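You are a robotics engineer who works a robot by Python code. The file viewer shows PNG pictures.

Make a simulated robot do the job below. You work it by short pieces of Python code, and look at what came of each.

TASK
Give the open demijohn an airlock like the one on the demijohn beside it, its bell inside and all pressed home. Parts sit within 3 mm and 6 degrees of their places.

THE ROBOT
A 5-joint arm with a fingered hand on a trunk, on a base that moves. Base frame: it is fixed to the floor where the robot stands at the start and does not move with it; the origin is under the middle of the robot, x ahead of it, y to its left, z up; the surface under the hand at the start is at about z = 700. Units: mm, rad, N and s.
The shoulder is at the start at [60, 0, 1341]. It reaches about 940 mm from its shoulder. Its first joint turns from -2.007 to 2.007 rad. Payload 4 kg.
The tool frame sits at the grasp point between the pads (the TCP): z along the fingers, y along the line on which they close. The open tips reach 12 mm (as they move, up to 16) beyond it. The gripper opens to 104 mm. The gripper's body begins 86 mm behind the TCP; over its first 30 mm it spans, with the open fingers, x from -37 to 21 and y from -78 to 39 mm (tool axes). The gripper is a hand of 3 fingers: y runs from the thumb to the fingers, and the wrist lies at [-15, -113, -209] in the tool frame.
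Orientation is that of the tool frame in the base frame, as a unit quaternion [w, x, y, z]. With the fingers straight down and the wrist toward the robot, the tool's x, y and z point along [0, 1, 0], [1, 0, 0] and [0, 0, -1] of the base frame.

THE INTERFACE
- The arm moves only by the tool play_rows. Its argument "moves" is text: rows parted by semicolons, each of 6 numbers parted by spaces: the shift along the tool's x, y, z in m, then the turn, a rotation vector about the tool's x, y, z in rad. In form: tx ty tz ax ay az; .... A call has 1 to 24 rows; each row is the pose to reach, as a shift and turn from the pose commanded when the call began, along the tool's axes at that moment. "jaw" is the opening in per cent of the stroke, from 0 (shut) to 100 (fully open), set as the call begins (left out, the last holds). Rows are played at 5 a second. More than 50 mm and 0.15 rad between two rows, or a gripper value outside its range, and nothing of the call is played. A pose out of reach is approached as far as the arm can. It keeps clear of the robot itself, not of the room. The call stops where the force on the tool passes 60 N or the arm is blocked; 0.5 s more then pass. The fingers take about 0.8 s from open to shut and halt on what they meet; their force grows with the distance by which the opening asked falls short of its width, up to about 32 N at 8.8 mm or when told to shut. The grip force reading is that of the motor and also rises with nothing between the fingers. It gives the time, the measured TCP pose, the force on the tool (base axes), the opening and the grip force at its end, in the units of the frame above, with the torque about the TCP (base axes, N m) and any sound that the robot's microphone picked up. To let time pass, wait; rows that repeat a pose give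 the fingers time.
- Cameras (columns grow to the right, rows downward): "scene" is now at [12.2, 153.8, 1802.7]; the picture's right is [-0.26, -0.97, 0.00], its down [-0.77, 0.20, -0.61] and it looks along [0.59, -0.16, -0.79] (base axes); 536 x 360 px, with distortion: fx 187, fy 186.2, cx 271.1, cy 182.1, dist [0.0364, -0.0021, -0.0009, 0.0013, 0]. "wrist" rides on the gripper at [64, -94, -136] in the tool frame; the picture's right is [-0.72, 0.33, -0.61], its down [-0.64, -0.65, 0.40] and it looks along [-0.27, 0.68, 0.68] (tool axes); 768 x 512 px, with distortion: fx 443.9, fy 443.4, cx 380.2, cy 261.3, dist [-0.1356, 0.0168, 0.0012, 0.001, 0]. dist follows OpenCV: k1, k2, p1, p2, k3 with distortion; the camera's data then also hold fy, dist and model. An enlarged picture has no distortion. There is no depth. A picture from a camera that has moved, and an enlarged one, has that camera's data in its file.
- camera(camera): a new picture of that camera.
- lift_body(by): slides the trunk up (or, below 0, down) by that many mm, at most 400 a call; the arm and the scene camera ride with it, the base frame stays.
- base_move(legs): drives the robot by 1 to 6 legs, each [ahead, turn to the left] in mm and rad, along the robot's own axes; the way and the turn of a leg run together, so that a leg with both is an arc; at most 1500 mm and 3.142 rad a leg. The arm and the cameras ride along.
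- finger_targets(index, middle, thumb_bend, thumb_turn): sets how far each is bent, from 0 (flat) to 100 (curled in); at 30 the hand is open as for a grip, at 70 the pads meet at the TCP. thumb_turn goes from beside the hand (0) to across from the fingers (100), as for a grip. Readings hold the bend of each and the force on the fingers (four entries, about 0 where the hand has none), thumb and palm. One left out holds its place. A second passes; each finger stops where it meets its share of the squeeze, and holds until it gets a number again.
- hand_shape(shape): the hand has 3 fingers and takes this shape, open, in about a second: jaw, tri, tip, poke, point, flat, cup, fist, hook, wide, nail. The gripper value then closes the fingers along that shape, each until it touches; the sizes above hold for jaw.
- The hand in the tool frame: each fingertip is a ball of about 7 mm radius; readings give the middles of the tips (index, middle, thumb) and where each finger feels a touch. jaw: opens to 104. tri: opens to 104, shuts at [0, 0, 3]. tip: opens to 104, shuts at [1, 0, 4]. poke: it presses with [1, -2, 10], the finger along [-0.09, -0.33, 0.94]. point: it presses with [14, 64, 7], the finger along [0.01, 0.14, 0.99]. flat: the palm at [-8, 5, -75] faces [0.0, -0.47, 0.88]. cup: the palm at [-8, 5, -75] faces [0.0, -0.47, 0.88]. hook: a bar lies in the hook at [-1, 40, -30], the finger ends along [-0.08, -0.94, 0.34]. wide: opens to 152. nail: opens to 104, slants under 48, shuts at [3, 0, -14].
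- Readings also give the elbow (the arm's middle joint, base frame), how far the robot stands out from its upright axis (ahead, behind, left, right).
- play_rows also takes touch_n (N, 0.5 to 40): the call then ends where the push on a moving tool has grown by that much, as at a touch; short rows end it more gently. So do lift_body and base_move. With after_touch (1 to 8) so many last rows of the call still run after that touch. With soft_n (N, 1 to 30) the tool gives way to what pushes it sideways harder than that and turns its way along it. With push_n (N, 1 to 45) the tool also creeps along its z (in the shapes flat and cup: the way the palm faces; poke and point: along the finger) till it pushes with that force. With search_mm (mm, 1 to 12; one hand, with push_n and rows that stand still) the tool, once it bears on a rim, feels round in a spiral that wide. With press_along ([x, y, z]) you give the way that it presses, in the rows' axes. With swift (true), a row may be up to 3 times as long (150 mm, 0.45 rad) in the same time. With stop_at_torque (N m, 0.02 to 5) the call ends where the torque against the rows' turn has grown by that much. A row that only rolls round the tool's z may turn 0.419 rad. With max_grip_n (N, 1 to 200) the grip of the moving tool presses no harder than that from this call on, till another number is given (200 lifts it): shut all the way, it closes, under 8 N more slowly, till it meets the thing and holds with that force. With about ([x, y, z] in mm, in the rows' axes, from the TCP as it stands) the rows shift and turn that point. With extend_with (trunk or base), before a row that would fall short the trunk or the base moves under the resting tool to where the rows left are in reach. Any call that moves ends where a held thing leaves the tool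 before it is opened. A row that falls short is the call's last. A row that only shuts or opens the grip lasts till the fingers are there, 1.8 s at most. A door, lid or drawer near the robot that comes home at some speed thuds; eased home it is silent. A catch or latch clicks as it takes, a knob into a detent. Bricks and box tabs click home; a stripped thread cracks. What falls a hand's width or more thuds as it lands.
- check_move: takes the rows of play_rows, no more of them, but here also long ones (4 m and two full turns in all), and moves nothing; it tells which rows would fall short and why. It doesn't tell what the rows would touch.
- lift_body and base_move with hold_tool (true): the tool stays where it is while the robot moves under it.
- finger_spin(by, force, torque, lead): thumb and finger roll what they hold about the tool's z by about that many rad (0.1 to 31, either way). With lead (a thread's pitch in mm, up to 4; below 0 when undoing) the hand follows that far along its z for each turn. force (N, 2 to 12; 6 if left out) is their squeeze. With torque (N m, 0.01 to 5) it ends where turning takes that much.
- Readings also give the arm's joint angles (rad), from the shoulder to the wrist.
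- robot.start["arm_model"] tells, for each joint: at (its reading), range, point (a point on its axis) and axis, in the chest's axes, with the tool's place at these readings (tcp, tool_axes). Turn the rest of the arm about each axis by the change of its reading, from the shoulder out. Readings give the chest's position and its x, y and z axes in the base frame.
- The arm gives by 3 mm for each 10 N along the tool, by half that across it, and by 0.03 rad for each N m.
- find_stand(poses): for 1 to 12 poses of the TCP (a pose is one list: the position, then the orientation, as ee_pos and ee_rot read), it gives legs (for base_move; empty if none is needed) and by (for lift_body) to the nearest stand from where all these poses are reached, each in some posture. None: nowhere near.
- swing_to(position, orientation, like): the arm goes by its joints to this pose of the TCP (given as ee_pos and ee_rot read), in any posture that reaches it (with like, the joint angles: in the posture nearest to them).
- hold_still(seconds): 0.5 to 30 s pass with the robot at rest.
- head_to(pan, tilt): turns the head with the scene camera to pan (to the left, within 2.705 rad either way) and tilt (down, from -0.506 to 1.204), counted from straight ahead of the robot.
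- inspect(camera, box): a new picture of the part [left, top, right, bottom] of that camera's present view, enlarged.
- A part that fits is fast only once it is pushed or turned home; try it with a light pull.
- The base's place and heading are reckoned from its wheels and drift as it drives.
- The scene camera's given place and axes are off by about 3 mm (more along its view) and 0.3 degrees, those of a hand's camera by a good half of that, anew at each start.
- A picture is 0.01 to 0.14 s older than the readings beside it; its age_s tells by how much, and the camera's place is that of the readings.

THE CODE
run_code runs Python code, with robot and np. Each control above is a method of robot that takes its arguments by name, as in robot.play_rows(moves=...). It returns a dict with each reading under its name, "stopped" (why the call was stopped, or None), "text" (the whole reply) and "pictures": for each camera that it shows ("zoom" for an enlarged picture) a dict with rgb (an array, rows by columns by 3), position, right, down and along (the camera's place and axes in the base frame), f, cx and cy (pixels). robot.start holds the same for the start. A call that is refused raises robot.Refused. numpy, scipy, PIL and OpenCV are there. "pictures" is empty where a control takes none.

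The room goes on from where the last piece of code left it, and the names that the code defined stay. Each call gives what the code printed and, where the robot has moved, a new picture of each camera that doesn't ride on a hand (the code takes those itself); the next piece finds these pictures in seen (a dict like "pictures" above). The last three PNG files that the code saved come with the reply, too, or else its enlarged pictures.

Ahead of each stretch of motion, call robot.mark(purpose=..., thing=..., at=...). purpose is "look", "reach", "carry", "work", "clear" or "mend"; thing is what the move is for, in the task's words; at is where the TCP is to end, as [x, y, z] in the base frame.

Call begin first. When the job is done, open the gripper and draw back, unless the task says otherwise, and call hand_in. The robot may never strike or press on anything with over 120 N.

Request:
begin()

```text
The code runs in /workdir/runs/start0.
time: 0.0
ee_pos: [400.9, -197.1, 1021.7]
ee_rot: [0.207, 0.856, 0.454, 0.135]
ft_force: [0.0, -0.1, 0.8]
moment: [0.01, -0.01, -0.01]
opening: 103.5
finger_force: 0.0
shape: jaw
bend: [30.0, 30.0, 30.0, 97.0]
finger forces: [0.0, 0.0, 0.0, 0.0, 0.1, 0.1]
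fingertips: [[6.8, 57.5, 2.6], [-11.4, 58.4, 3.9], [0.2, -58.8, 2.7]]
joint angles: [0.565, 1.012, 0.0, 2.559, 0.0, -1.574, 0.045]
elbow: [321.0, -167.1, 1487.4]
trunk travel left (down, up): [-854.0, 136.0]
robot x, y, heading: [-0.7, -3.5, -0.002]
stands out: [460.0, 286.0, 326.0, 326.0]
chest position: [-0.4, -0.2, 1340.7]
chest axes: [[1.0, 0.0, 0.0], [0.0, 1.0, 0.0], [0.0, 0.0, 1.0]]
head pan, tilt: [-0.258, 0.916]
at 0 s; pictures: scene
```

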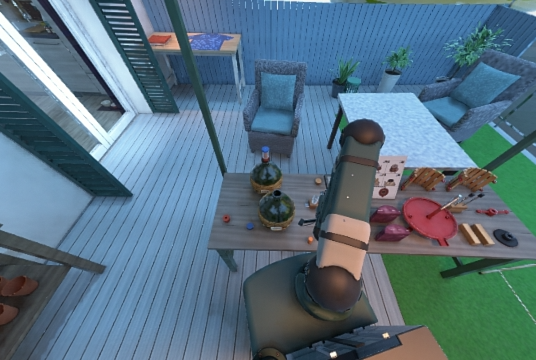

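```python
from PIL import Image
print(robot.start.keys())
print(robot.start['arm_model'])
r=robot.inspect(camera='scene',box=[210,135,345,255])
z=r['pictures']['zoom']
print({k:v for k,v in z.items() if k!='rgb'}, z['rgb'].shape)
Image.fromarray(z['rgb']).save('a.png')
r=robot.camera(camera='wrist')
w=r['pictures']['wrist']
print({k:v for k,v in w.items() if k!='rgb'})
Image.fromarray(w['rgb']).save('b.png')
```

```text
dict_keys(['stopped', 'text', 'time', 'ee_pos', 'ee_rot', 'ft_force', 'moment', 'opening', 'finger_force', 'shape', 'bend', 'finger forces', 'fingertips', 'joint angles', 'elbow', 'trunk travel left (down, up)', 'robot x, y, heading', 'stands out', 'chest position', 'chest axes', 'head pan, tilt', 'pictures', 'arm_model'])
{'at': [0.56584, 1.01316, 0.0, 2.55865, 0.0, -1.57499, 0.0452], 'range': [[-1.95477, 1.95477], [-0.31416, 2.70526], [0.0, 0.0], [0.03491, 2.56563], [0.0, 0.0], [-2.00713, 2.00713], [-3.00197, 3.00197]], 'point': [[60.0, 0.0, -99.9], [60.0, 0.0, 0.1], [132.9, -46.3, 53.9], [319.7, -165.0, 148.0], [308.5, -157.8, 29.2], [223.6, -103.9, -189.9], [277.4, -138.1, -218.9]], 'axis': [[0.0, 0.0, -1.0], [0.5361, 0.8441, 0.0], [0.0, 0.0, 0.0], [0.5361, 0.8441, 0.0], [0.0, 0.0, 0.0], [0.5361, 0.8441, 0.0], [0.7687, -0.4882, -0.4132]], 'slides': [False, False, False, False, False, False, False], 'tcp': [401.4, -197.1, -318.7], 'tool_axes': [[0.5513, 0.8333, 0.0412], [0.7215, -0.501, 0.4779], [0.4188, -0.2338, -0.8775]]}
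{'position': array([  12.2,  153.8, 1802.7]), 'right': array([-0.2553, -0.9669,  0.    ]), 'down': array([-0.7666,  0.2024, -0.6093]), 'along': array([ 0.5891, -0.1556, -0.7929]), 'f': 556.9, 'cx': 249.3, 'cy': 140.3, 'age_s': 0.025} (357, 536, 3)
{'position': array([ 312. ,  -64.7, 1098.8]), 'right': array([-0.4191, -0.6202,  0.663 ]), 'down': array([-0.654 , -0.3004, -0.6944]), 'along': array([ 0.6298, -0.7247, -0.2797]), 'f': 443.9, 'cx': 380.2, 'cy': 261.3, 'fy': 443.4, 'dist': array([-0.1356,  0.0168,  0.0012,  0.001 ,  0.    ]), 'model': 'radial', 'age_s': 0.036}
at 0 s; pictures: a.png, b.png
```

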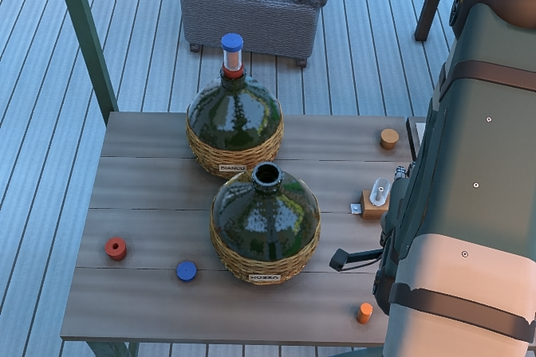

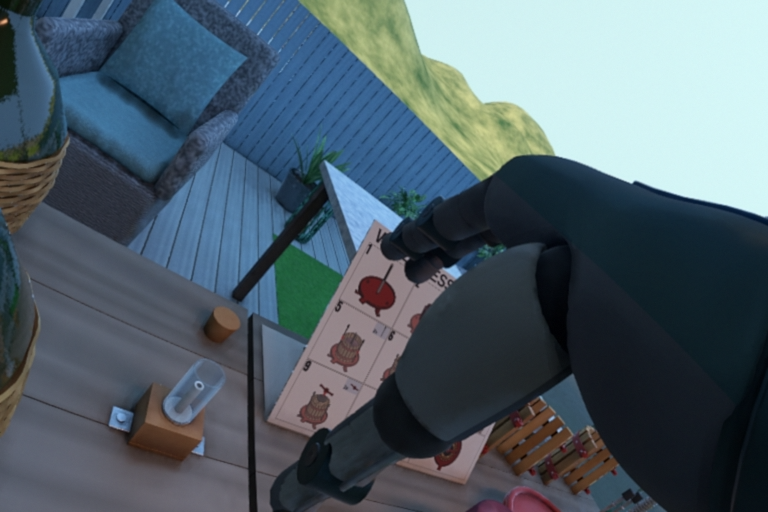

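```python
import cv2
Z={}
def insp(name,cam,box,save=True,scale=1):
    r=robot.inspect(camera=cam,box=box)
    z=r['pictures']['zoom']; Z[name]=z
    im=Image.fromarray(z['rgb'])
    if scale!=1: im=im.resize((int(im.width*scale),int(im.height*scale)),Image.LANCZOS)
    if save: im.save(name+'.png')
    print(name,z['rgb'].shape,{k:(np.round(v,4) if not isinstance(v,str) else v) for k,v in z.items() if k!='rgb'})
    return z
insp('ref','scene',[246,140,286,175],scale=2)
insp('neck','scene',[250,180,304,216],scale=2)
insp('left','scene',[215,205,263,237],scale=2)
```

```text
ref (357, 536, 3) {'position': array([  12.2,  153.8, 1802.7]), 'right': array([-0.2553, -0.9669,  0.    ]), 'down': array([-0.7666,  0.2024, -0.6093]), 'along': array([ 0.5891, -0.1556, -0.7929]), 'f': np.float64(1906.9), 'cx': np.float64(319.9), 'cy': np.float64(429.8), 'age_s': np.float64(0.025)}
neck (357, 536, 3) {'position': array([  12.2,  153.8, 1802.7]), 'right': array([-0.2553, -0.9669,  0.    ]), 'down': array([-0.7666,  0.2024, -0.6093]), 'along': array([ 0.5891, -0.1556, -0.7929]), 'f': np.float64(1848.5), 'cx': np.float64(210.1), 'cy': np.float64(21.0), 'age_s': np.float64(0.025)}
left (357, 536, 3) {'position': array([  12.2,  153.8, 1802.7]), 'right': array([-0.2553, -0.9669,  0.    ]), 'down': array([-0.7666,  0.2024, -0.6093]), 'along': array([ 0.5891, -0.1556, -0.7929]), 'f': np.float64(2085.9), 'cx': np.float64(625.2), 'cy': np.float64(-256.0), 'age_s': np.float64(0.025)}
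at 0 s; pictures: ref.png, neck.png, left.png
```

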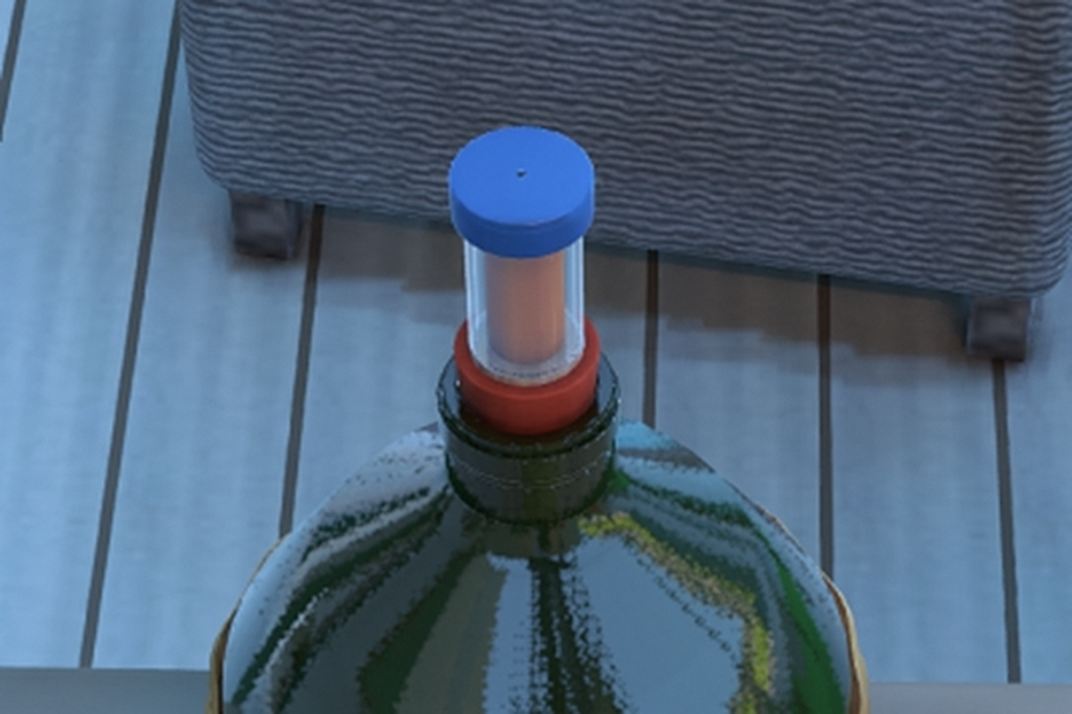

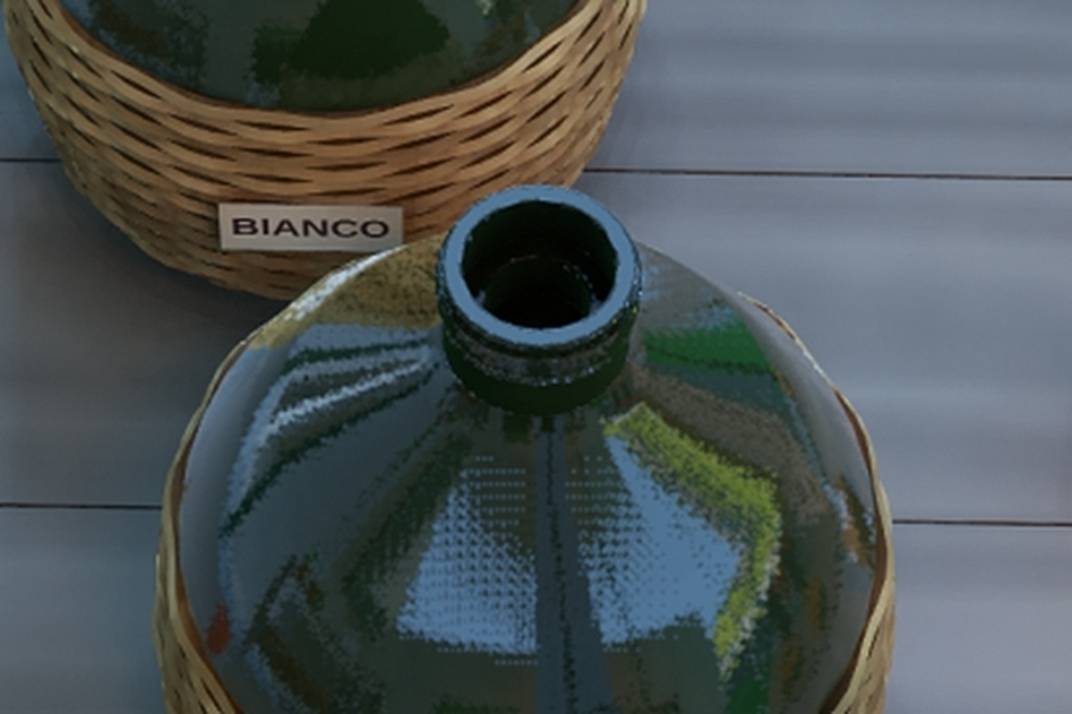

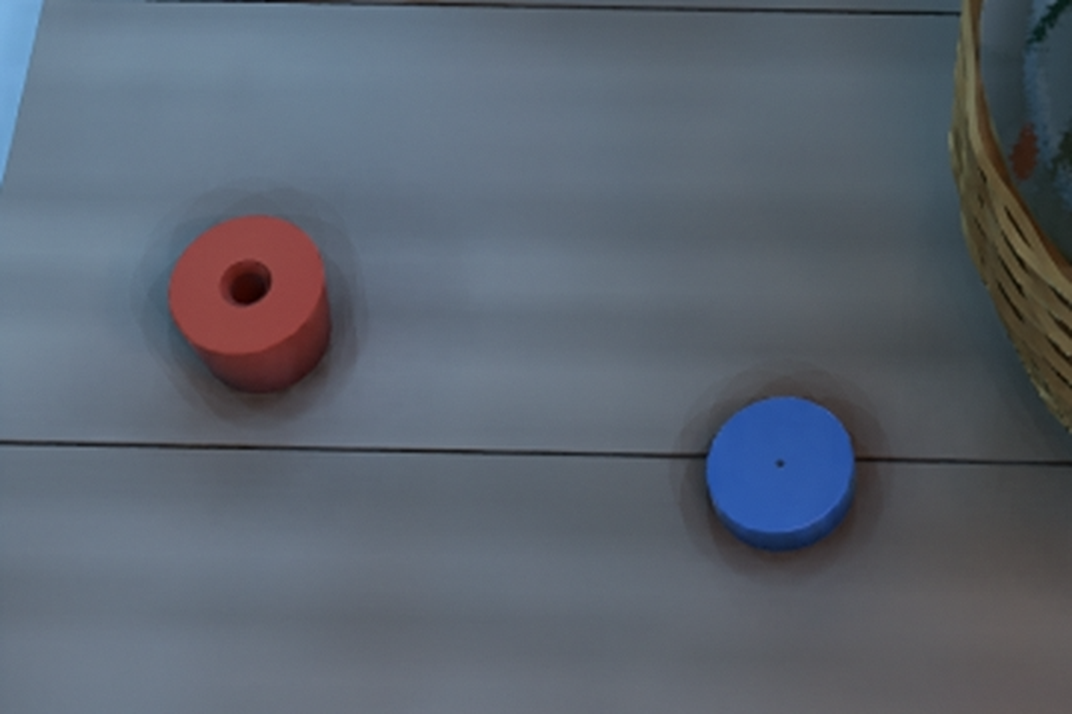

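```python
insp('body_s','scene',[290,172,344,214],scale=2)
insp('bell_s','scene',[285,220,333,252],scale=2)
insp('body_w','wrist',[90,290,270,480],scale=1.5)
```

```text
body_s (357, 536, 3) {'position': array([  12.2,  153.8, 1802.7]), 'right': array([-0.2553, -0.9669,  0.    ]), 'down': array([-0.7666,  0.2024, -0.6093]), 'along': array([ 0.5891, -0.1556, -0.7929]), 'f': np.float64(1584.9), 'cx': np.float64(-118.6), 'cy': np.float64(85.7), 'age_s': np.float64(0.025)}
bell_s (357, 536, 3) {'position': array([  12.2,  153.8, 1802.7]), 'right': array([-0.2553, -0.9669,  0.    ]), 'down': array([-0.7666,  0.2024, -0.6093]), 'along': array([ 0.5891, -0.1556, -0.7929]), 'f': np.float64(2085.9), 'cx': np.float64(-151.6), 'cy': np.float64(-422.8), 'age_s': np.float64(0.025)}
body_w (512, 768, 3) {'position': array([ 312. ,  -64.7, 1098.8]), 'right': array([-0.4191, -0.6202,  0.663 ]), 'down': array([-0.654 , -0.3004, -0.6944]), 'along': array([ 0.6298, -0.7247, -0.2797]), 'f': np.float64(1061.8), 'cx': np.float64(903.6), 'cy': np.float64(-69.5), 'age_s': np.float64(0.036)}
at 0 s; pictures: body_s.png, bell_s.png, body_w.png
```

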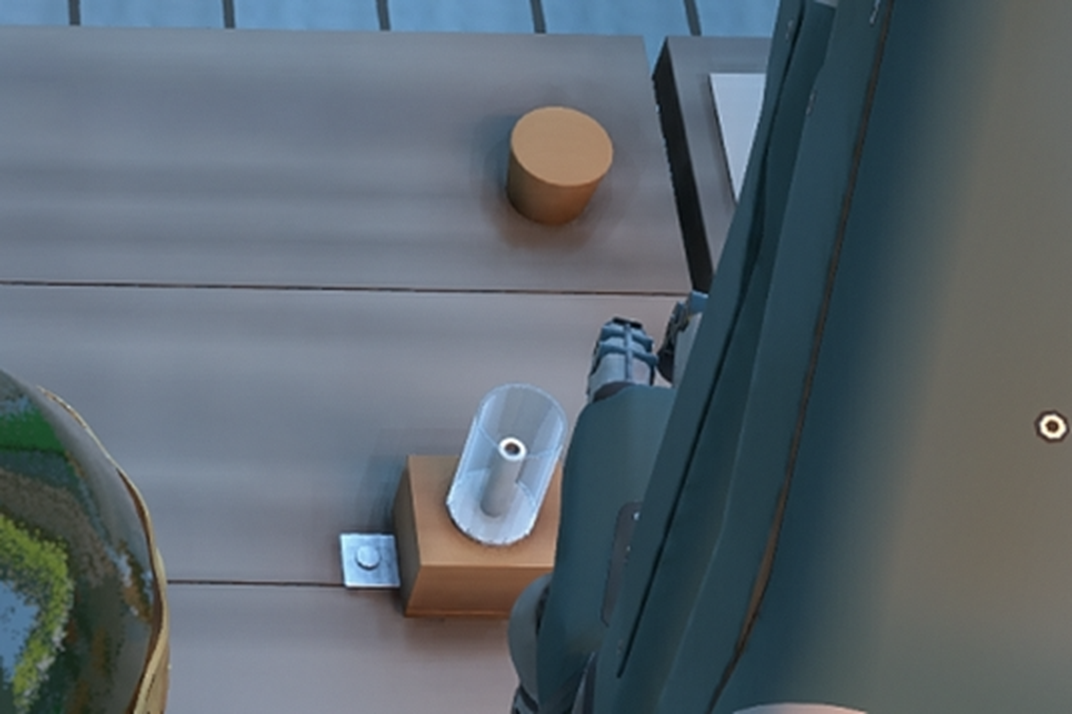

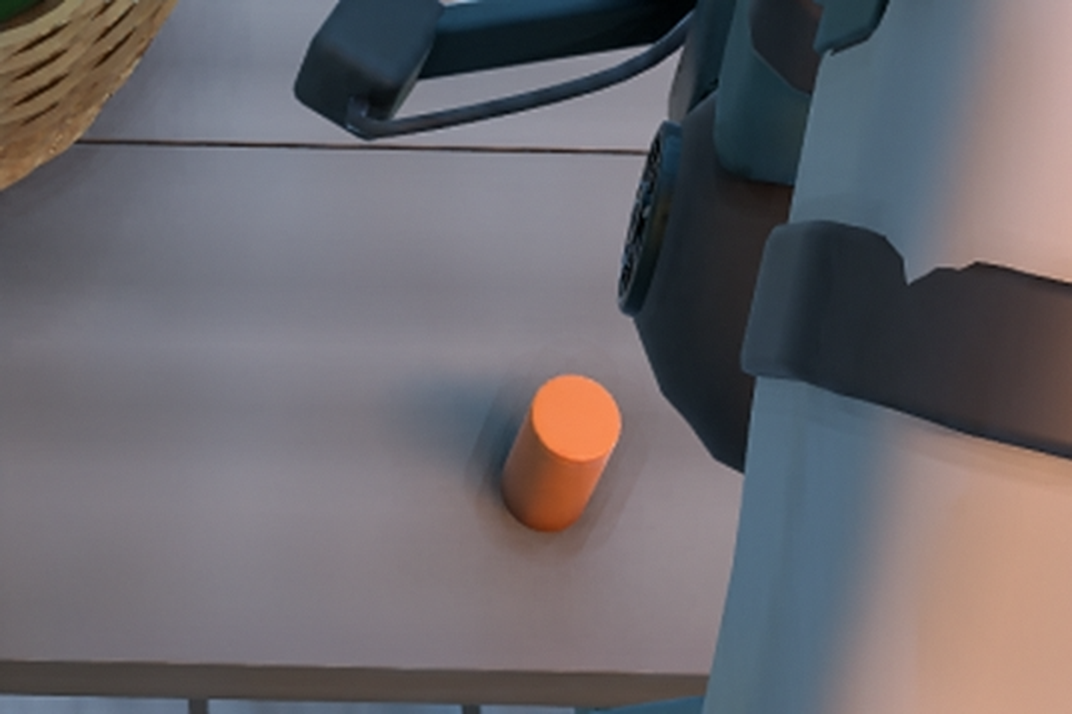

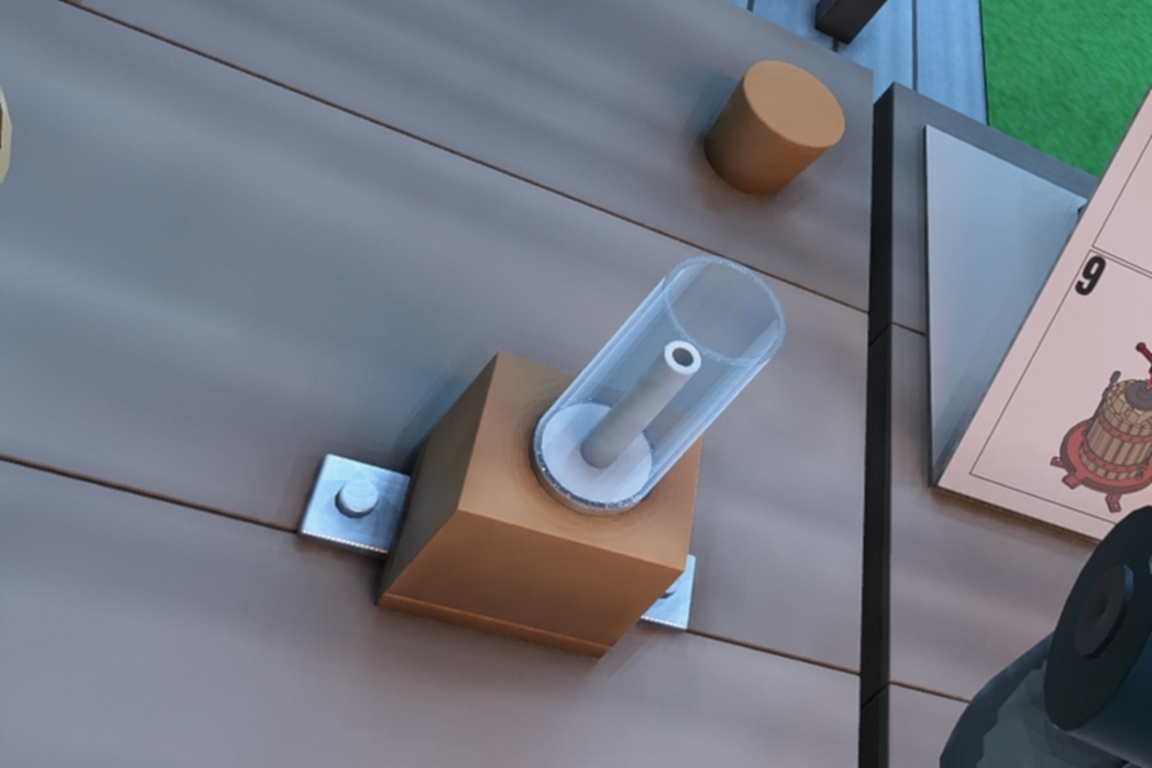

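```python
from scipy.spatial.transform import Rotation as Rot
np.set_printoptions(precision=3,suppress=True,linewidth=160)
def ray(z,u,v,s=1):
    u=(u+0.5)/s-0.5; v=(v+0.5)/s-0.5
    if 'dist' in z and z.get('dist') is not None:
        K=np.array([[z['f'],0,z['cx']],[0,z.get('fy',z['f']),z['cy']],[0,0,1.]])
        p=cv2.undistortPointsIter(np.array([[[u,v]]],float),K,np.array(z['dist'],float),None,None,(3,50,1e-9))[0,0]
        x,y=p
    else:
        x=(u-z['cx'])/z['f']; y=(v-z['cy'])/z['f']
    d=np.array(z['along'])+x*np.array(z['right'])+y*np.array(z['down'])
    return np.array(z['position'],float), d/np.linalg.norm(d)
def atz(z,u,v,h,s=1):
    o,d=ray(z,u,v,s); return o+d*(h-o[2])/d[2]
def tri(*rays):
    A=np.zeros((3,3));b=np.zeros(3)
    for o,d in rays:
        M=np.eye(3)-np.outer(d,d);A+=M;b+=M@o
    p=np.linalg.solve(A,b)
    return p,[float(np.linalg.norm(np.cross(p-o,d))) for o,d in rays]
def proj(z,P,s=1):
    P=np.atleast_2d(P)-np.array(z['position'])
    x=P@np.array(z['right']);y=P@np.array(z['down']);w=P@np.array(z['along'])
    x=x/w;y=y/w
    if 'dist' in z and z.get('dist') is not None:
        k1,k2,p1,p2,k3=z['dist'];r2=x*x+y*y
        f=1+k1*r2+k2*r2**2+k3*r2**3
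        x,y=x*f+2*p1*x*y+p2*(r2+2*x*x), y*f+p1*(r2+2*y*y)+2*p2*x*y
    u=z['f']*x+z['cx'];v=z.get('fy',z['f'])*y+z['cy']
    return np.stack([(u+0.5)*s-0.5,(v+0.5)*s-0.5],1)
bs,bw=Z['body_s'],Z['body_w']
for n,a,b in [('tube top',(512,447),(682,357)),('cork top',(562,146),(793,104)),('screw',(368,556),(358,495)),
  ('plate corner',(344,586),(300,534)),('plate corner2',(340,534),(327,455)),('block top fl',(420,566),(460,510)),('block top bl',(409,455),(498,352)),('block bot',(405,616),(377,604)),('table corner',(643,37),(873,71)),('rim',(524,422),(725,311)),('floor',(493,507),(596,455))]:
    print(n,tri(ray(bs,*a,2),ray(bw,*b,1.5)))
```

```text
tube top (array([ 563.738, -285.891,  790.679]), [2.009198353670565, 2.0091983536706097])
cork top (array([ 730.583, -391.262,  734.631]), [2.195552378688813, 2.195552378688711])
screw (array([ 573.985, -244.543,  712.705]), [1.8286191860331438, 1.828619186033043])
plate corner (array([ 564.831, -231.836,  709.995]), [2.3390463561186245, 2.339046356118608])
plate corner2 (array([ 590.407, -240.511,  705.15 ]), [2.0689956519769233, 2.068995651977019])
block top fl (array([ 541.236, -245.738,  757.284]), [2.1566510761594393, 2.156651076159627])
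block top bl (array([ 596.444, -265.417,  744.452]), [1.800508552824683, 1.8005085528246363])
block bot (array([ 543.451, -247.485,  714.836]), [1.8362370751412793, 1.8362370751410442])
table corner (array([ 800.36 , -467.969,  703.102]), [2.286114481999121, 2.2861144819990886])
rim (array([ 561.924, -285.372,  811.267]), [1.5808442274084447, 1.5808442274081396])
floor (array([ 561.665, -284.697,  751.539]), [1.7319363585896537, 1.731936358589732])
at 0 s; pictures: none, as the robot has not moved
```

```python
insp('dj','scene',[248,184,308,236],scale=2)
insp('dj2','scene',[240,143,296,200],scale=2)
L=Z['left']
for h in [703,720,735,740]:
    c=atz(L,247,283,h,2); print('bung top',h,c,np.linalg.norm(atz(L,169,288,h,2)-atz(L,326,280,h,2)))
print('bung bottom front',atz(L,262,392,703,2))
for h in [703,715]:
    c=atz(L,780,464,h,2); print('cap top',h,c,np.linalg.norm(atz(L,707,466,h,2)-atz(L,854,462,h,2)))
B=Z['bell_s']
print('bell bottom',atz(B,546,487,703,2))
for h in [740,750,760]:
    print('bell top',h,atz(B,576,418,h,2),np.linalg.norm(atz(B,531,416,h,2)-atz(B,621,420,h,2)))
N=Z['neck']
for h in [950,980,1000,1030]:
    print('neck',h,atz(N,540,264,h,2),np.linalg.norm(atz(N,463,264,h,2)-atz(N,616,264,h,2)),np.linalg.norm(atz(N,443,264,h,2)-atz(N,637,264,h,2)))
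```

```text
dj (357, 536, 3) {'position': array([  12.2,  153.8, 1802.7]), 'right': array([-0.255, -0.967,  0.   ]), 'down': array([-0.767,  0.202, -0.609]), 'along': array([ 0.589, -0.156, -0.793]), 'f': np.float64(1281.9), 'cx': np.float64(221.0), 'cy': np.float64(-13.1), 'age_s': np.float64(0.025)}
dj2 (357, 536, 3) {'position': array([  12.2,  153.8, 1802.7]), 'right': array([-0.255, -0.967,  0.   ]), 'down': array([-0.767,  0.202, -0.609]), 'along': array([ 0.589, -0.156, -0.793]), 'f': np.float64(1170.0), 'cx': np.float64(287.4), 'cy': np.float64(244.8), 'age_s': np.float64(0.025)}
bung top 703 [622.629 293.686 703.   ] 45.224426401232925
bung top 720 [613.193 291.524 720.   ] 44.5253127804082
bung top 735 [604.866 289.616 735.   ] 43.90844782085698
bung top 740 [602.091 288.98  740.   ] 43.70282616767329
bung bottom front [587.214 293.432 703.   ]
cap top 703 [527.926 154.821 703.   ] 41.36325691692496
cap top 715 [522.298 154.81  715.   ] 40.91189828911458
bell bottom [ 337.814 -166.575  703.   ]
bell top 740 [ 341.893 -170.188  740.   ] 23.34502901817469
bell top 750 [ 338.79  -167.139  750.   ] 23.125352448887302
bell top 760 [ 335.688 -164.091  760.   ] 22.905675879599897
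neck 950 [562.156 -25.781 950.   ] 42.54881414163643 53.95078394429719
neck 980 [542.807 -19.463 980.   ] 41.05184636369685 52.05266793828227
neck 1000 [ 529.908  -15.251 1000.   ] 40.053867845070485 50.78725726760568
neck 1030 [ 510.559   -8.933 1030.   ] 38.55690006713087 48.889141261590765
at 0 s; pictures: dj.png, dj2.png
```

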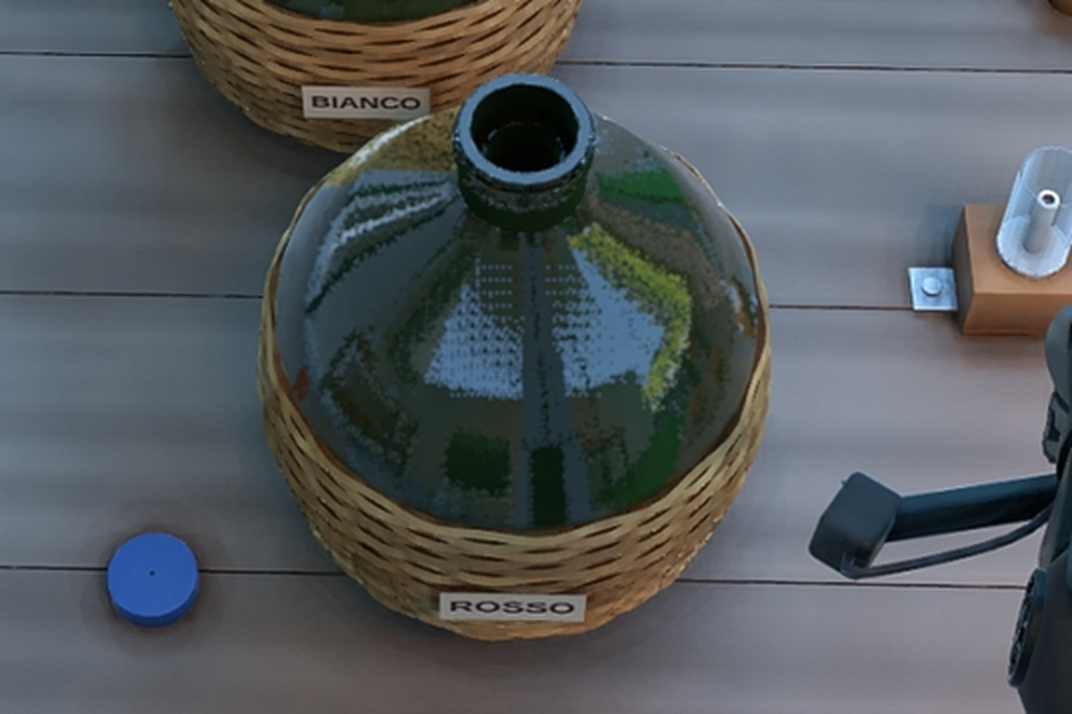

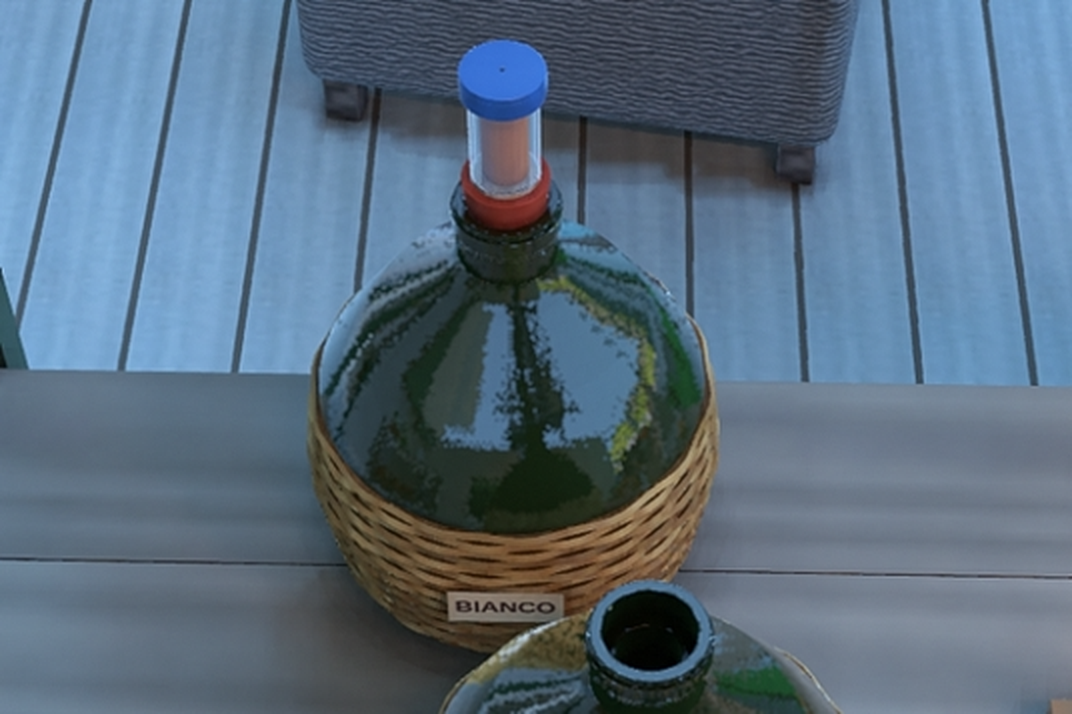

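```python
R0=np.array([[0,1,0],[1,0,0],[0,0,-1.]]).T
AX=np.array([0.6018,0,-0.7986]);AX/=np.linalg.norm(AX)
WR=np.array([-15.05,-113.4,-209.3])
SH=np.array([59.6,-0.2])
def q2R(q): return Rot.from_quat([q[1],q[2],q[3],q[0]]).as_matrix()
def R2q(R):
    q=Rot.from_matrix(R).as_quat(); return [q[3],q[0],q[1],q[2]]
def Rof(P,pitch=0.,roll=0.):
    Rl=Rot.from_rotvec([0,pitch,0]).as_matrix()@Rot.from_rotvec(AX*roll).as_matrix()@R0
    off=-(Rl@WR)[1]
    d=np.array(P[:2])-SH
    psi=np.arctan2(d[1],d[0])-np.arcsin(off/np.linalg.norm(d))
    return Rot.from_rotvec([0,0,psi]).as_matrix()@Rl
from scipy.optimize import least_squares
def pr_of(P,R):
    s=least_squares(lambda x:Rot.from_matrix(Rof(P,*x).T@R).as_rotvec(),[0,0]); return s.x,s.fun
S={'r':robot.start}
def cur():
    r=S['r']; return np.array(r['ee_pos'],float),q2R(r['ee_rot'])
P,R=cur(); print(pr_of(P,R))
def rows_from(poses,P0=None,Rc=None):
    if P0 is None: P0,Rc=cur()
    out=[]
    for p,Rr in poses:
        t=Rc.T@(np.array(p)-P0)/1000; a=Rot.from_matrix(Rc.T@Rr).as_rotvec()
        out.append(' '.join('%.5f'%v for v in list(t)+list(a)))
    return '; '.join(out)
from scipy.interpolate import PchipInterpolator
def path(wps,step=40,n=None,ease=True):
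    # wps: list of (x,y,z[,pitch,roll]); smooth path from the present pose
    P,R=cur(); pr,_=pr_of(P,R)
    W=[list(P)+list(pr)]+[list(w)+[0]*(5-len(w)) for w in wps]
    W=np.array(W,float)
    d=np.sqrt((np.diff(W[:,:3],axis=0)**2).sum(1)+(np.diff(W[:,3:],axis=0)**2).sum(1)*330**2)
    s=np.r_[0,np.cumsum(d)]
    f=PchipInterpolator(s,W,axis=0)
    ss=np.linspace(0,s[-1],400);Q=f(ss)
    l=np.r_[0,np.cumsum(np.sqrt((np.diff(Q[:,:3],axis=0)**2).sum(1)+(np.diff(Q[:,3:],axis=0)**2).sum(1)*330**2))]
    if n is None: n=int(np.ceil(l[-1]/step))+(2 if ease else 0)
    w=np.ones(n)
    if ease and n>=4: w[0]=0.5;w[-1]=0.35;w[-2]=0.75
    u=np.cumsum(w)/w.sum()*l[-1]
    Q=f(np.interp(u,l,ss))
    return [(q[:3],Rof(q[:3],q[3],q[4])) for q in Q]
def show(r,keys=('time','stopped','ee_pos','ft_force','moment','opening','finger_force','finger forces','fingertips')):
    print('; '.join('%s=%s'%(k,r.get(k)) for k in keys))
    R=q2R(r['ee_rot']); print('  tool z',R[:,2],'y',R[:,1],'chest z',r['chest position'][2])
def play(poses,verbose=False,**kw):
    r=robot.play_rows(moves=rows_from(poses),**kw); S['r']=r
    if verbose: print(r['text'])
    else: show(r)
    return r
CAMP=np.array([64,-94,-136.])
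w0=w
P,R=cur()
CAM_T=dict(position=R.T@(w0['position']-P),right=R.T@w0['right'],down=R.T@w0['down'],along=R.T@w0['along'])
print(CAM_T)
def wcam(P,R):
    c=dict(w0); c['position']=P+R@CAM_T['position']
    for k in ('right','down','along'): c[k]=R@CAM_T[k]
    return c
for wp in [(430,-100,1070,-0.2),(440,-80,1080,-0.1),(450,-60,1080,0),(460,-50,1070,0)]:
    c=wcam(np.array(wp[:3]),Rof(wp[:3],wp[3]))
    print(wp,c['position'],proj(c,[[530,-15,1000],[770,-30,1080],[770,-30,1000]]).round().tolist())
print(proj(w0,P))
ps=path([(455,-60,1075,0,0)])
print(len(ps),robot.check_move(moves=rows_from(ps))['text'])
```

```text
(array([-0.498,  0.047]), array([ 0.   ,  0.001, -0.   ]))
{'position': array([  64.635,  -93.826, -135.633]), 'right': array([-0.719,  0.325, -0.614]), 'down': array([-0.641, -0.652,  0.405]), 'along': array([-0.269,  0.685,  0.677])}
(430, -100, 1070, -0.2) [ 335.745   -2.885 1184.289] [[166.0, 193.0], [312.0, -18.0], [262.0, 49.0]]
(440, -80, 1080, -0.1) [ 352.017    8.678 1205.589] [[209.0, 218.0], [360.0, -5.0], [309.0, 59.0]]
(450, -60, 1080, 0) [ 370.078   21.2   1215.633] [[253.0, 234.0], [415.0, 1.0], [360.0, 63.0]]
(460, -50, 1070, 0) [ 377.753   28.844 1205.633] [[273.0, 249.0], [438.0, 11.0], [380.0, 73.0]]
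[[364.286 350.726]]
8 would fall short: row 1, 2, 3, 4, 5, 6, 7, 8 (row 1: joint 3 at its end (1 is at the shoulder); short by 9.0 mm and 0.035 rad; another posture of the arm reaches the last pose; with extend_with the robot looks for a place from which the rows are in reach)
fingertips at the last pose, as now bent (base frame): [[514.0, -65.0, 1072.0], [511.0, -82.0, 1071.0], [398.0, -49.0, 1073.0]]
at 0 s; pictures: scene
```

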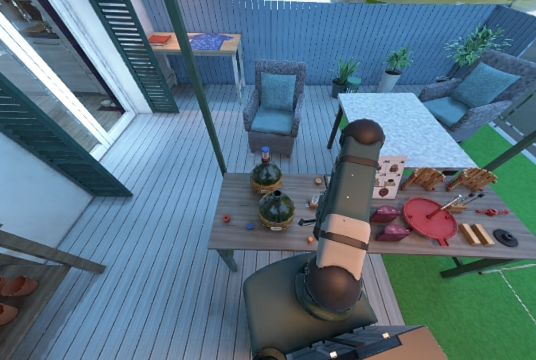

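```python
AM=robot.start['arm_model']
L1=np.hypot(np.hypot(259.7,165),147.9); 
el=np.array([np.hypot(259.7,165),147.9]); wr=np.array([np.hypot(163.6,103.9),-190.0]); L2=np.linalg.norm(wr-el)
a1_0=np.arctan2(el[1],el[0]); a2_0=np.arctan2(*(wr-el)[::-1]); a3_0=np.arcsin(-0.4132)
def ik(P,R,cz=None):
    if cz is None: cz=S['r']['chest position'][2]
    W=np.array(P)+R@WR
    r=np.linalg.norm(W[:2]-SH); h=W[2]-cz; D=np.hypot(r,h)
    if D>L1+L2: return None,D
    a1=np.arctan2(h,r)+np.arccos((L1**2+D*D-L2**2)/(2*L1*D))
    e=L1*np.array([np.cos(a1),np.sin(a1)]); a2=np.arctan2(h-e[1],r-e[0])
    ax=R@np.array([0,0.6018,0.7986]); a3=np.arcsin(ax[2])
    q2=1.01316-(a1-a1_0); q3=2.55865-((a2-a1)-(a2_0-a1_0)); q4=-1.57499-((a3-a2)-(a3_0-a2_0))
    return np.array([q2,q3,q4]),D
print(ik(*cur()))
for wps in ([(470,-70,1075,0,0)],[(440,-165,1050,-0.35,0),(470,-70,1075,-0.1,0)]):
    ps=path(wps)
    for p,R in ps: print(p,ik(p,R))
    print(robot.check_move(moves=rows_from(ps))['text'])
for p in [(603,289,725),(522,155,712),(338,-167,745),(562,-285,800),(530,-15,1010),(530,-15,1180)]:
    print(p,ik(p,Rof(p)))
```

```text
(array([ 1.013,  2.559, -1.574]), np.float64(271.36961794622715))
[ 406.135 -187.471 1025.738] (array([ 0.962,  2.572, -1.499]), np.float64(267.0414464407324))
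[ 416.605 -168.214 1033.814] (array([ 0.859,  2.589, -1.336]), np.float64(261.7786769001953))
[ 427.074 -148.956 1041.889] (array([ 0.76 ,  2.59 , -1.163]), np.float64(261.2894313363223))
[ 437.544 -129.698 1049.965] (array([ 0.67 ,  2.576, -0.984]), np.float64(265.69908727220576))
[ 448.014 -110.441 1058.041] (array([ 0.593,  2.548, -0.804]), np.float64(274.8700847135628))
[ 458.483  -91.183 1066.117] (array([ 0.533,  2.505, -0.625]), np.float64(288.4383292740315))
[ 466.336  -76.74  1072.173] (array([ 0.499,  2.465, -0.495]), np.float64(301.19662904924917))
[ 470.  -70. 1075.] (array([ 0.487,  2.444, -0.435]), np.float64(307.8320862952707))
would fall short: row 1, 2, 3, 4, 5, 6, 7, 8 (row 1: joint 3 at its end (1 is at the shoulder); short by 8.0 mm and 0.035 rad; another posture of the arm reaches the last pose; with extend_with the robot looks for a place from which the rows are in reach)
fingertips at the last pose, as now bent (base frame): [[529.0, -76.0, 1072.0], [526.0, -93.0, 1071.0], [413.0, -58.0, 1073.0]]
[ 409.942 -192.195 1028.103] (array([ 0.954,  2.563, -1.49 ]), np.float64(269.88684411345383))
[ 426.874 -180.028 1040.186] (array([ 0.842,  2.565, -1.321]), np.float64(269.41727751901635))
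[ 440.662 -163.943 1050.524] (array([ 0.745,  2.56 , -1.155]), np.float64(270.9888336749757))
[ 451.287 -144.35  1058.899] (array([ 0.664,  2.55 , -1.   ]), np.float64(274.0626405263806))
[ 460.066 -122.311 1065.913] (array([ 0.6  ,  2.535, -0.859]), np.float64(278.8322362675801))
[ 466.405  -98.252 1071.279] (array([ 0.55 ,  2.518, -0.733]), np.float64(284.41347383924494))
[ 469.268  -79.154 1074.078] (array([ 0.521,  2.505, -0.649]), np.float64(288.64946137419855))
[ 470.  -70. 1075.] (array([ 0.511,  2.499, -0.613]), np.float64(290.5477798578072))
every row is in reach
fingertips at the last pose, as now bent (base frame): [[529.0, -76.0, 1078.0], [526.0, -93.0, 1077.0], [413.0, -58.0, 1067.0]]
(603, 289, 725) (array([ 1.744,  0.992, -0.241]), np.float64(645.8682690851639))
(522, 155, 712) (array([ 1.653,  1.485, -0.641]), np.float64(562.0151416586069))
(338, -167, 745) (array([ 1.617,  1.992, -1.113]), np.float64(440.15841087339885))
(562, -285, 800) (array([ 1.451,  1.445, -0.4  ]), np.float64(570.12387214094))
(530, -15, 1010) (array([ 0.755,  2.216, -0.474]), np.float64(377.0693523885277))
(530, -15, 1180) (array([ 0.261,  2.272, -0.037]), np.float64(360.2850212133494))
at 0 s; pictures: scene
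```

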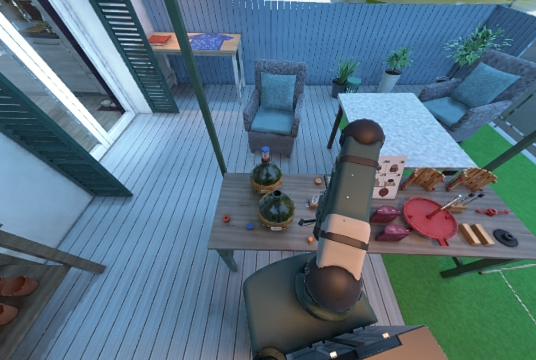

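```python
robot.mark(purpose='reach',thing='bung of the airlock',at=[603,289,728])
r=play(path([(440,-165,1050,-0.35,0),(470,-70,1075,-0.1,0)]),verbose=True)
def snap(name,cam='wrist',save=True):
    z=robot.camera(camera=cam)['pictures'][cam]; Z[name]=z
    if save: Image.fromarray(z['rgb']).save(name+'.png')
    return z
w1=snap('w1')
```

```text
time: 2.1
ee_pos: [469.2, -69.3, 1074.6]
ee_rot: [0.04, 0.773, 0.633, 0.03]
ft_force: [-0.2, 0.4, 0.7]
moment: [-0.01, -0.01, 0.01]
opening: 103.7
finger_force: 0.1
shape: jaw
bend: [30.0, 30.0, 30.0, 97.0]
finger forces: [0.1, 0.0, 0.1, 0.0, 0.0, 0.0]
fingertips: [[6.8, 57.5, 2.6], [-11.4, 58.4, 3.9], [0.2, -58.8, 2.7]]
joint angles: [0.204, 0.51, 0.0, 2.503, 0.0, -0.616, -0.007]
elbow: [252.7, -39.2, 1618.2]
joints allow a turn about the tool's z of: [0.0, 0.0]
trunk travel left (down, up): [-854.0, 136.0]
robot x, y, heading: [-0.7, -3.5, -0.002]
stands out: [540.0, 286.0, 326.0, 326.0]
chest position: [-0.3, -0.1, 1340.7]
chest axes: [[1.0, 0.0, -0.0001], [0.0, 1.0, 0.0], [0.0001, 0.0, 1.0]]
head pan, tilt: [-0.258, 0.916]
at 2 s; pictures: scene, w1.png
```

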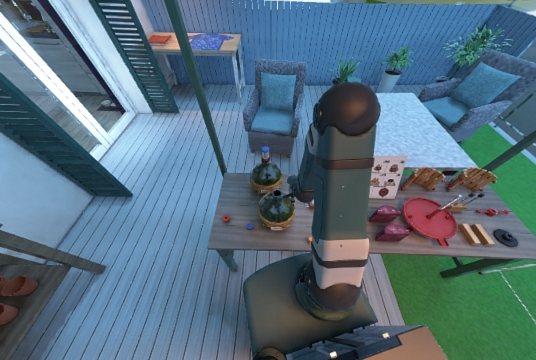

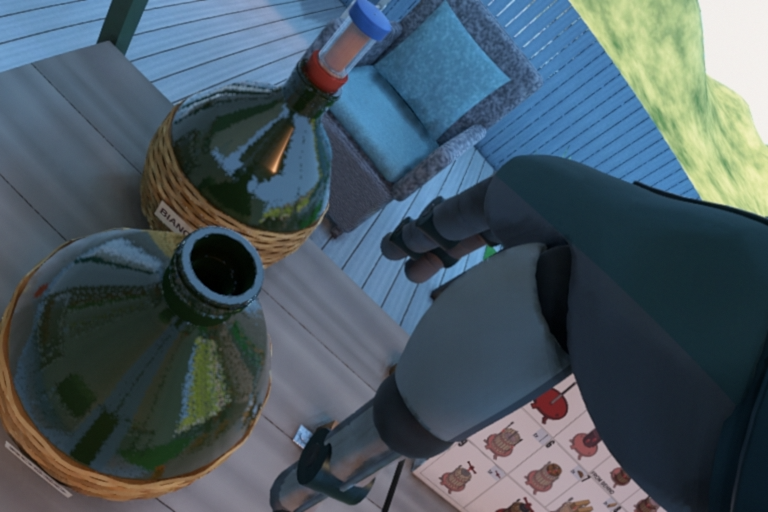

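```python
insp('neck_w1','wrist',[150,215,294,330],scale=1.5)
insp('ref_w1','wrist',[260,0,420,125],scale=1.5)
insp('neck_s1','scene',[266,186,290,202],scale=2)
```

```text
neck_w1 (512, 768, 3) {'position': array([ 378.7,   16.2, 1199.9]), 'right': array([ 0.115, -0.754,  0.647]), 'down': array([-0.724, -0.509, -0.465]), 'along': array([ 0.68 , -0.415, -0.604]), 'f': np.float64(1891.3), 'cx': np.float64(1081.1), 'cy': np.float64(206.8), 'age_s': np.float64(0.043)}
ref_w1 (512, 768, 3) {'position': array([ 378.7,   16.2, 1199.9]), 'right': array([ 0.115, -0.754,  0.647]), 'down': array([-0.724, -0.509, -0.465]), 'along': array([ 0.68 , -0.415, -0.604]), 'f': np.float64(1610.5), 'cx': np.float64(541.3), 'cy': np.float64(1014.4), 'age_s': np.float64(0.043)}
neck_s1 (357, 536, 3) {'position': array([  12.4,  153.8, 1802.7]), 'right': array([-0.255, -0.967,  0.   ]), 'down': array([-0.767,  0.202, -0.609]), 'along': array([ 0.589, -0.156, -0.793]), 'f': np.float64(3017.0), 'cx': np.float64(156.2), 'cy': np.float64(-14.8), 'age_s': np.float64(0.031)}
at 2 s; pictures: neck_w1.png, ref_w1.png, neck_s1.png
```

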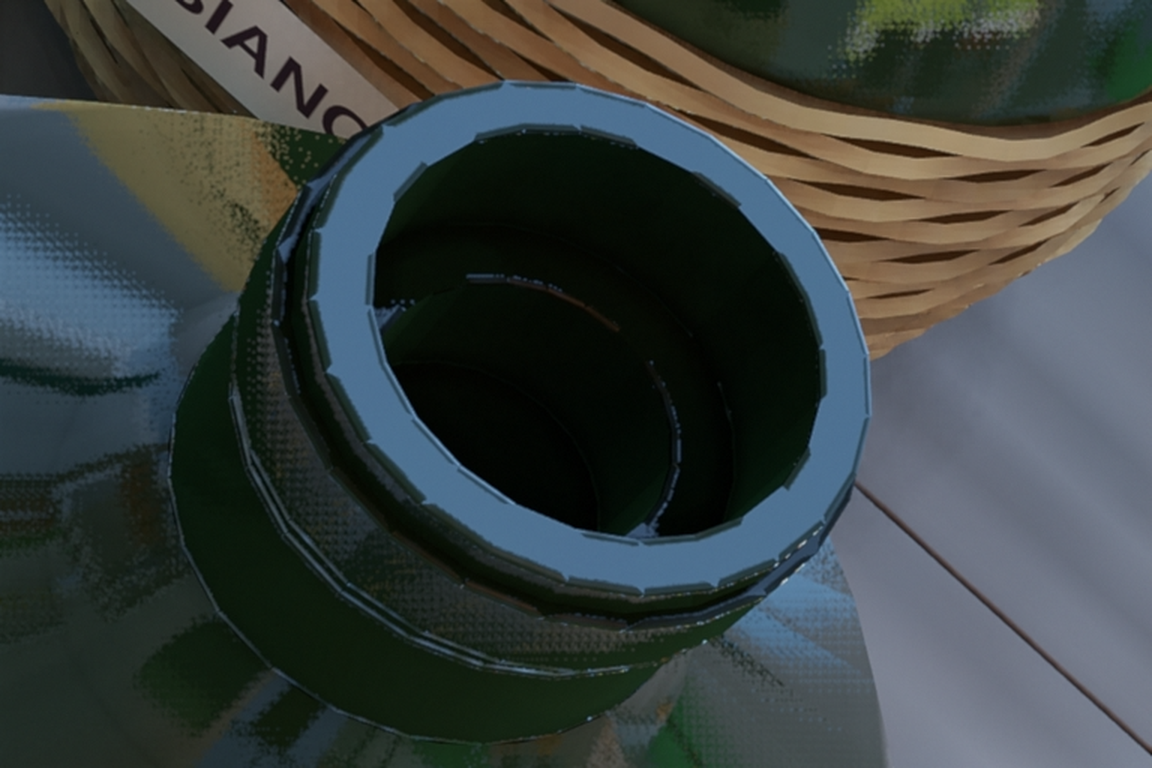

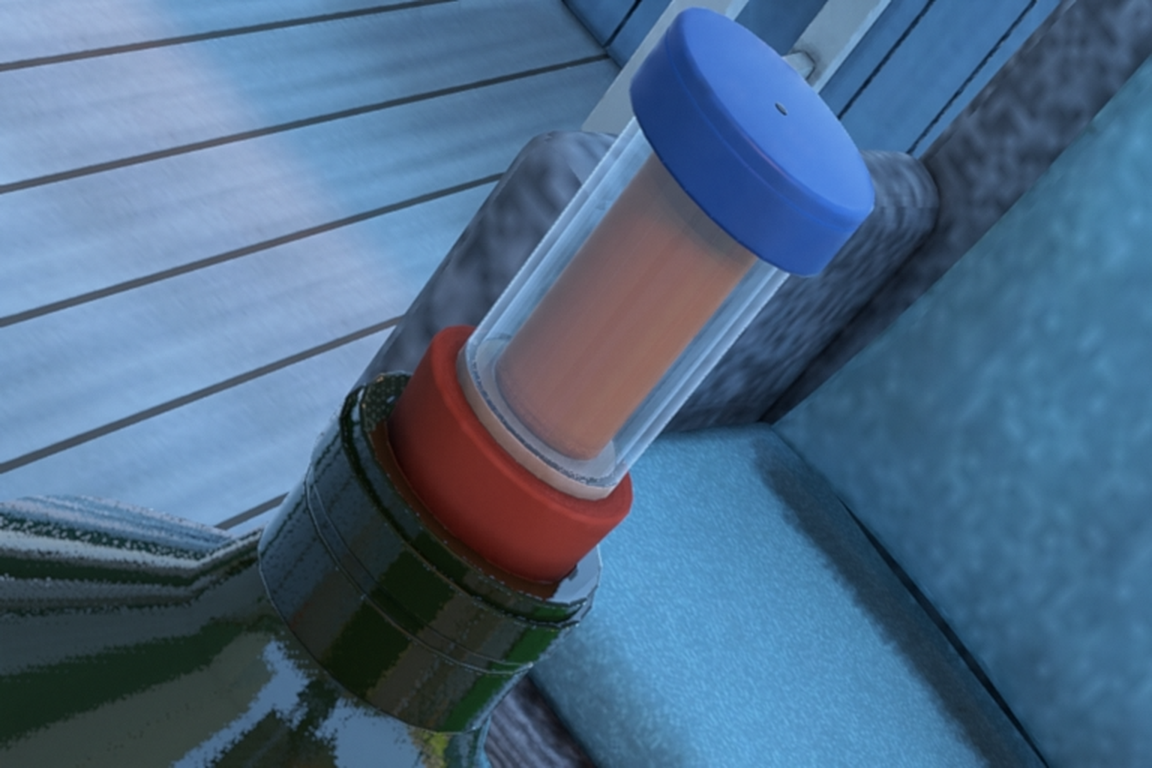

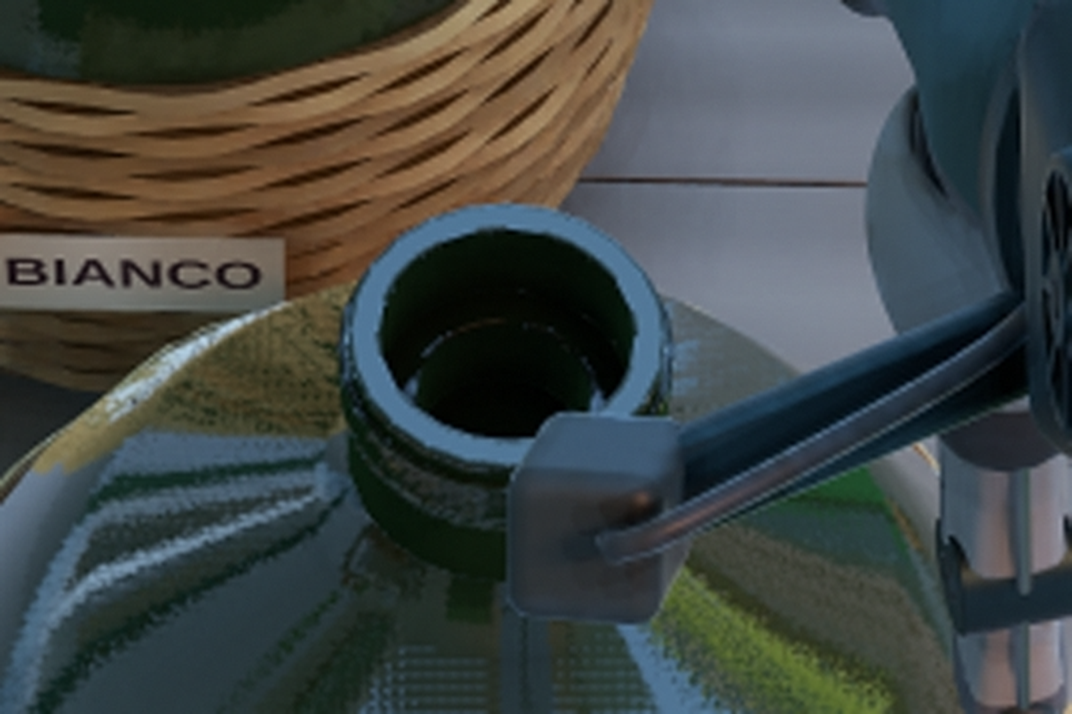

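```python
def circ_res(z,pts,s,c,r):
    # residual in mm at the circle's plane
    Q=np.array([atz(z,u,v,c[2],s) for u,v in pts])
    return np.linalg.norm(Q[:,:2]-c[:2],axis=1)-r
def fitc(z,pts,s,h):
    Q=np.array([atz(z,u,v,h,s) for u,v in pts])[:,:2]
    so=least_squares(lambda x:np.linalg.norm(Q-x[:2],axis=1)-x[2],list(Q.mean(0))+[15],loss='soft_l1',f_scale=0.3)
    return so.x,float(np.std(so.fun))
def contours(mask):
    cs,h=cv2.findContours(mask.astype(np.uint8),cv2.RETR_CCOMP,cv2.CHAIN_APPROX_NONE)
    cs=sorted(cs,key=lambda c:-cv2.contourArea(c)); return [c[:,0,:].astype(float) for c in cs]
no_w=[(505,82),(575,84),(645,103),(712,135),(769,179),(817,234),(850,293),(868,354),(871,414),(856,480),(823,527),(778,565),(718,587),(642,594),(565,584),(490,554),(423,505),(367,443),(328,374),(310,302),(314,233),(340,170),(382,127),(440,96)]
no_s=[(540,185),(583,193),(620,220),(638,262),(625,305),(588,336),(540,346),(490,335),(455,305),(442,265),(457,222),(497,193)]
for h in [960,980,990,1000,1010,1020]:
    print(h,fitc(Z['neck_w1'],no_w,1.5,h),fitc(Z['neck'],no_s,2,h))
print('ref cap',tri(ray(Z['ref_w1'],781,108,1.5),ray(Z['ref'],521,174,2)))
```

```text
960 (array([560.219, -26.436,  29.155]), 0.10103891245341869) (array([555.652, -23.609,  26.8  ]), 0.1773384957021321)
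980 (array([545.086, -22.882,  26.725]), 0.09260784303855744) (array([542.754, -19.398,  26.164]), 0.173127940100988)
990 (array([537.519, -21.105,  25.509]), 0.08839326167066375) (array([536.305, -17.293,  25.846]), 0.17102271676884595)
1000 (array([529.953, -19.327,  24.294]), 0.08417926122801239) (array([529.856, -15.188,  25.528]), 0.16891752882143893)
1010 (array([522.386, -17.55 ,  23.079]), 0.07996579744334474) (array([523.407, -13.083,  25.21 ]), 0.16681237672631435)
1020 (array([514.819, -15.773,  21.864]), 0.07575282551855525) (array([516.958, -10.978,  24.892]), 0.16470725906974001)
ref cap (array([ 802.184,  -22.522, 1068.694]), [2.483573157099354, 2.483573157099305])
at 2 s; pictures: none, as the robot has not moved
```

```python
ps=path([(505,60,1062,-0.03,0),(580,245,930,0,0),(603,287,795,0,0)],step=42)
print(len(ps),robot.check_move(moves=rows_from(ps))['text'])
r=play(ps,jaw=70)
w2=snap('w2')
```

```text
15 every row is in reach
fingertips at the last pose, as now bent (base frame): [[656.0, 317.0, 793.0], [665.0, 302.0, 792.0], [554.0, 260.0, 794.0]]
time=5.5; stopped=None; ee_pos=[605.3, 287.9, 796.0]; ft_force=[0.6, -0.5, 0.7]; moment=[-0.03, 0.0, -0.01]; opening=74.8; finger_force=0.0; finger forces=[0.0, 0.0, 0.0, 0.0, 0.0, 0.0]; fingertips=[[5.2, 43.7, 3.5], [-11.5, 44.0, 3.3], [1.0, -44.8, 2.5]]
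  tool z [-0.001  0.003 -1.   ] y [0.899 0.438 0.001] chest z 1340.7
at 6 s; pictures: scene, w2.png
```

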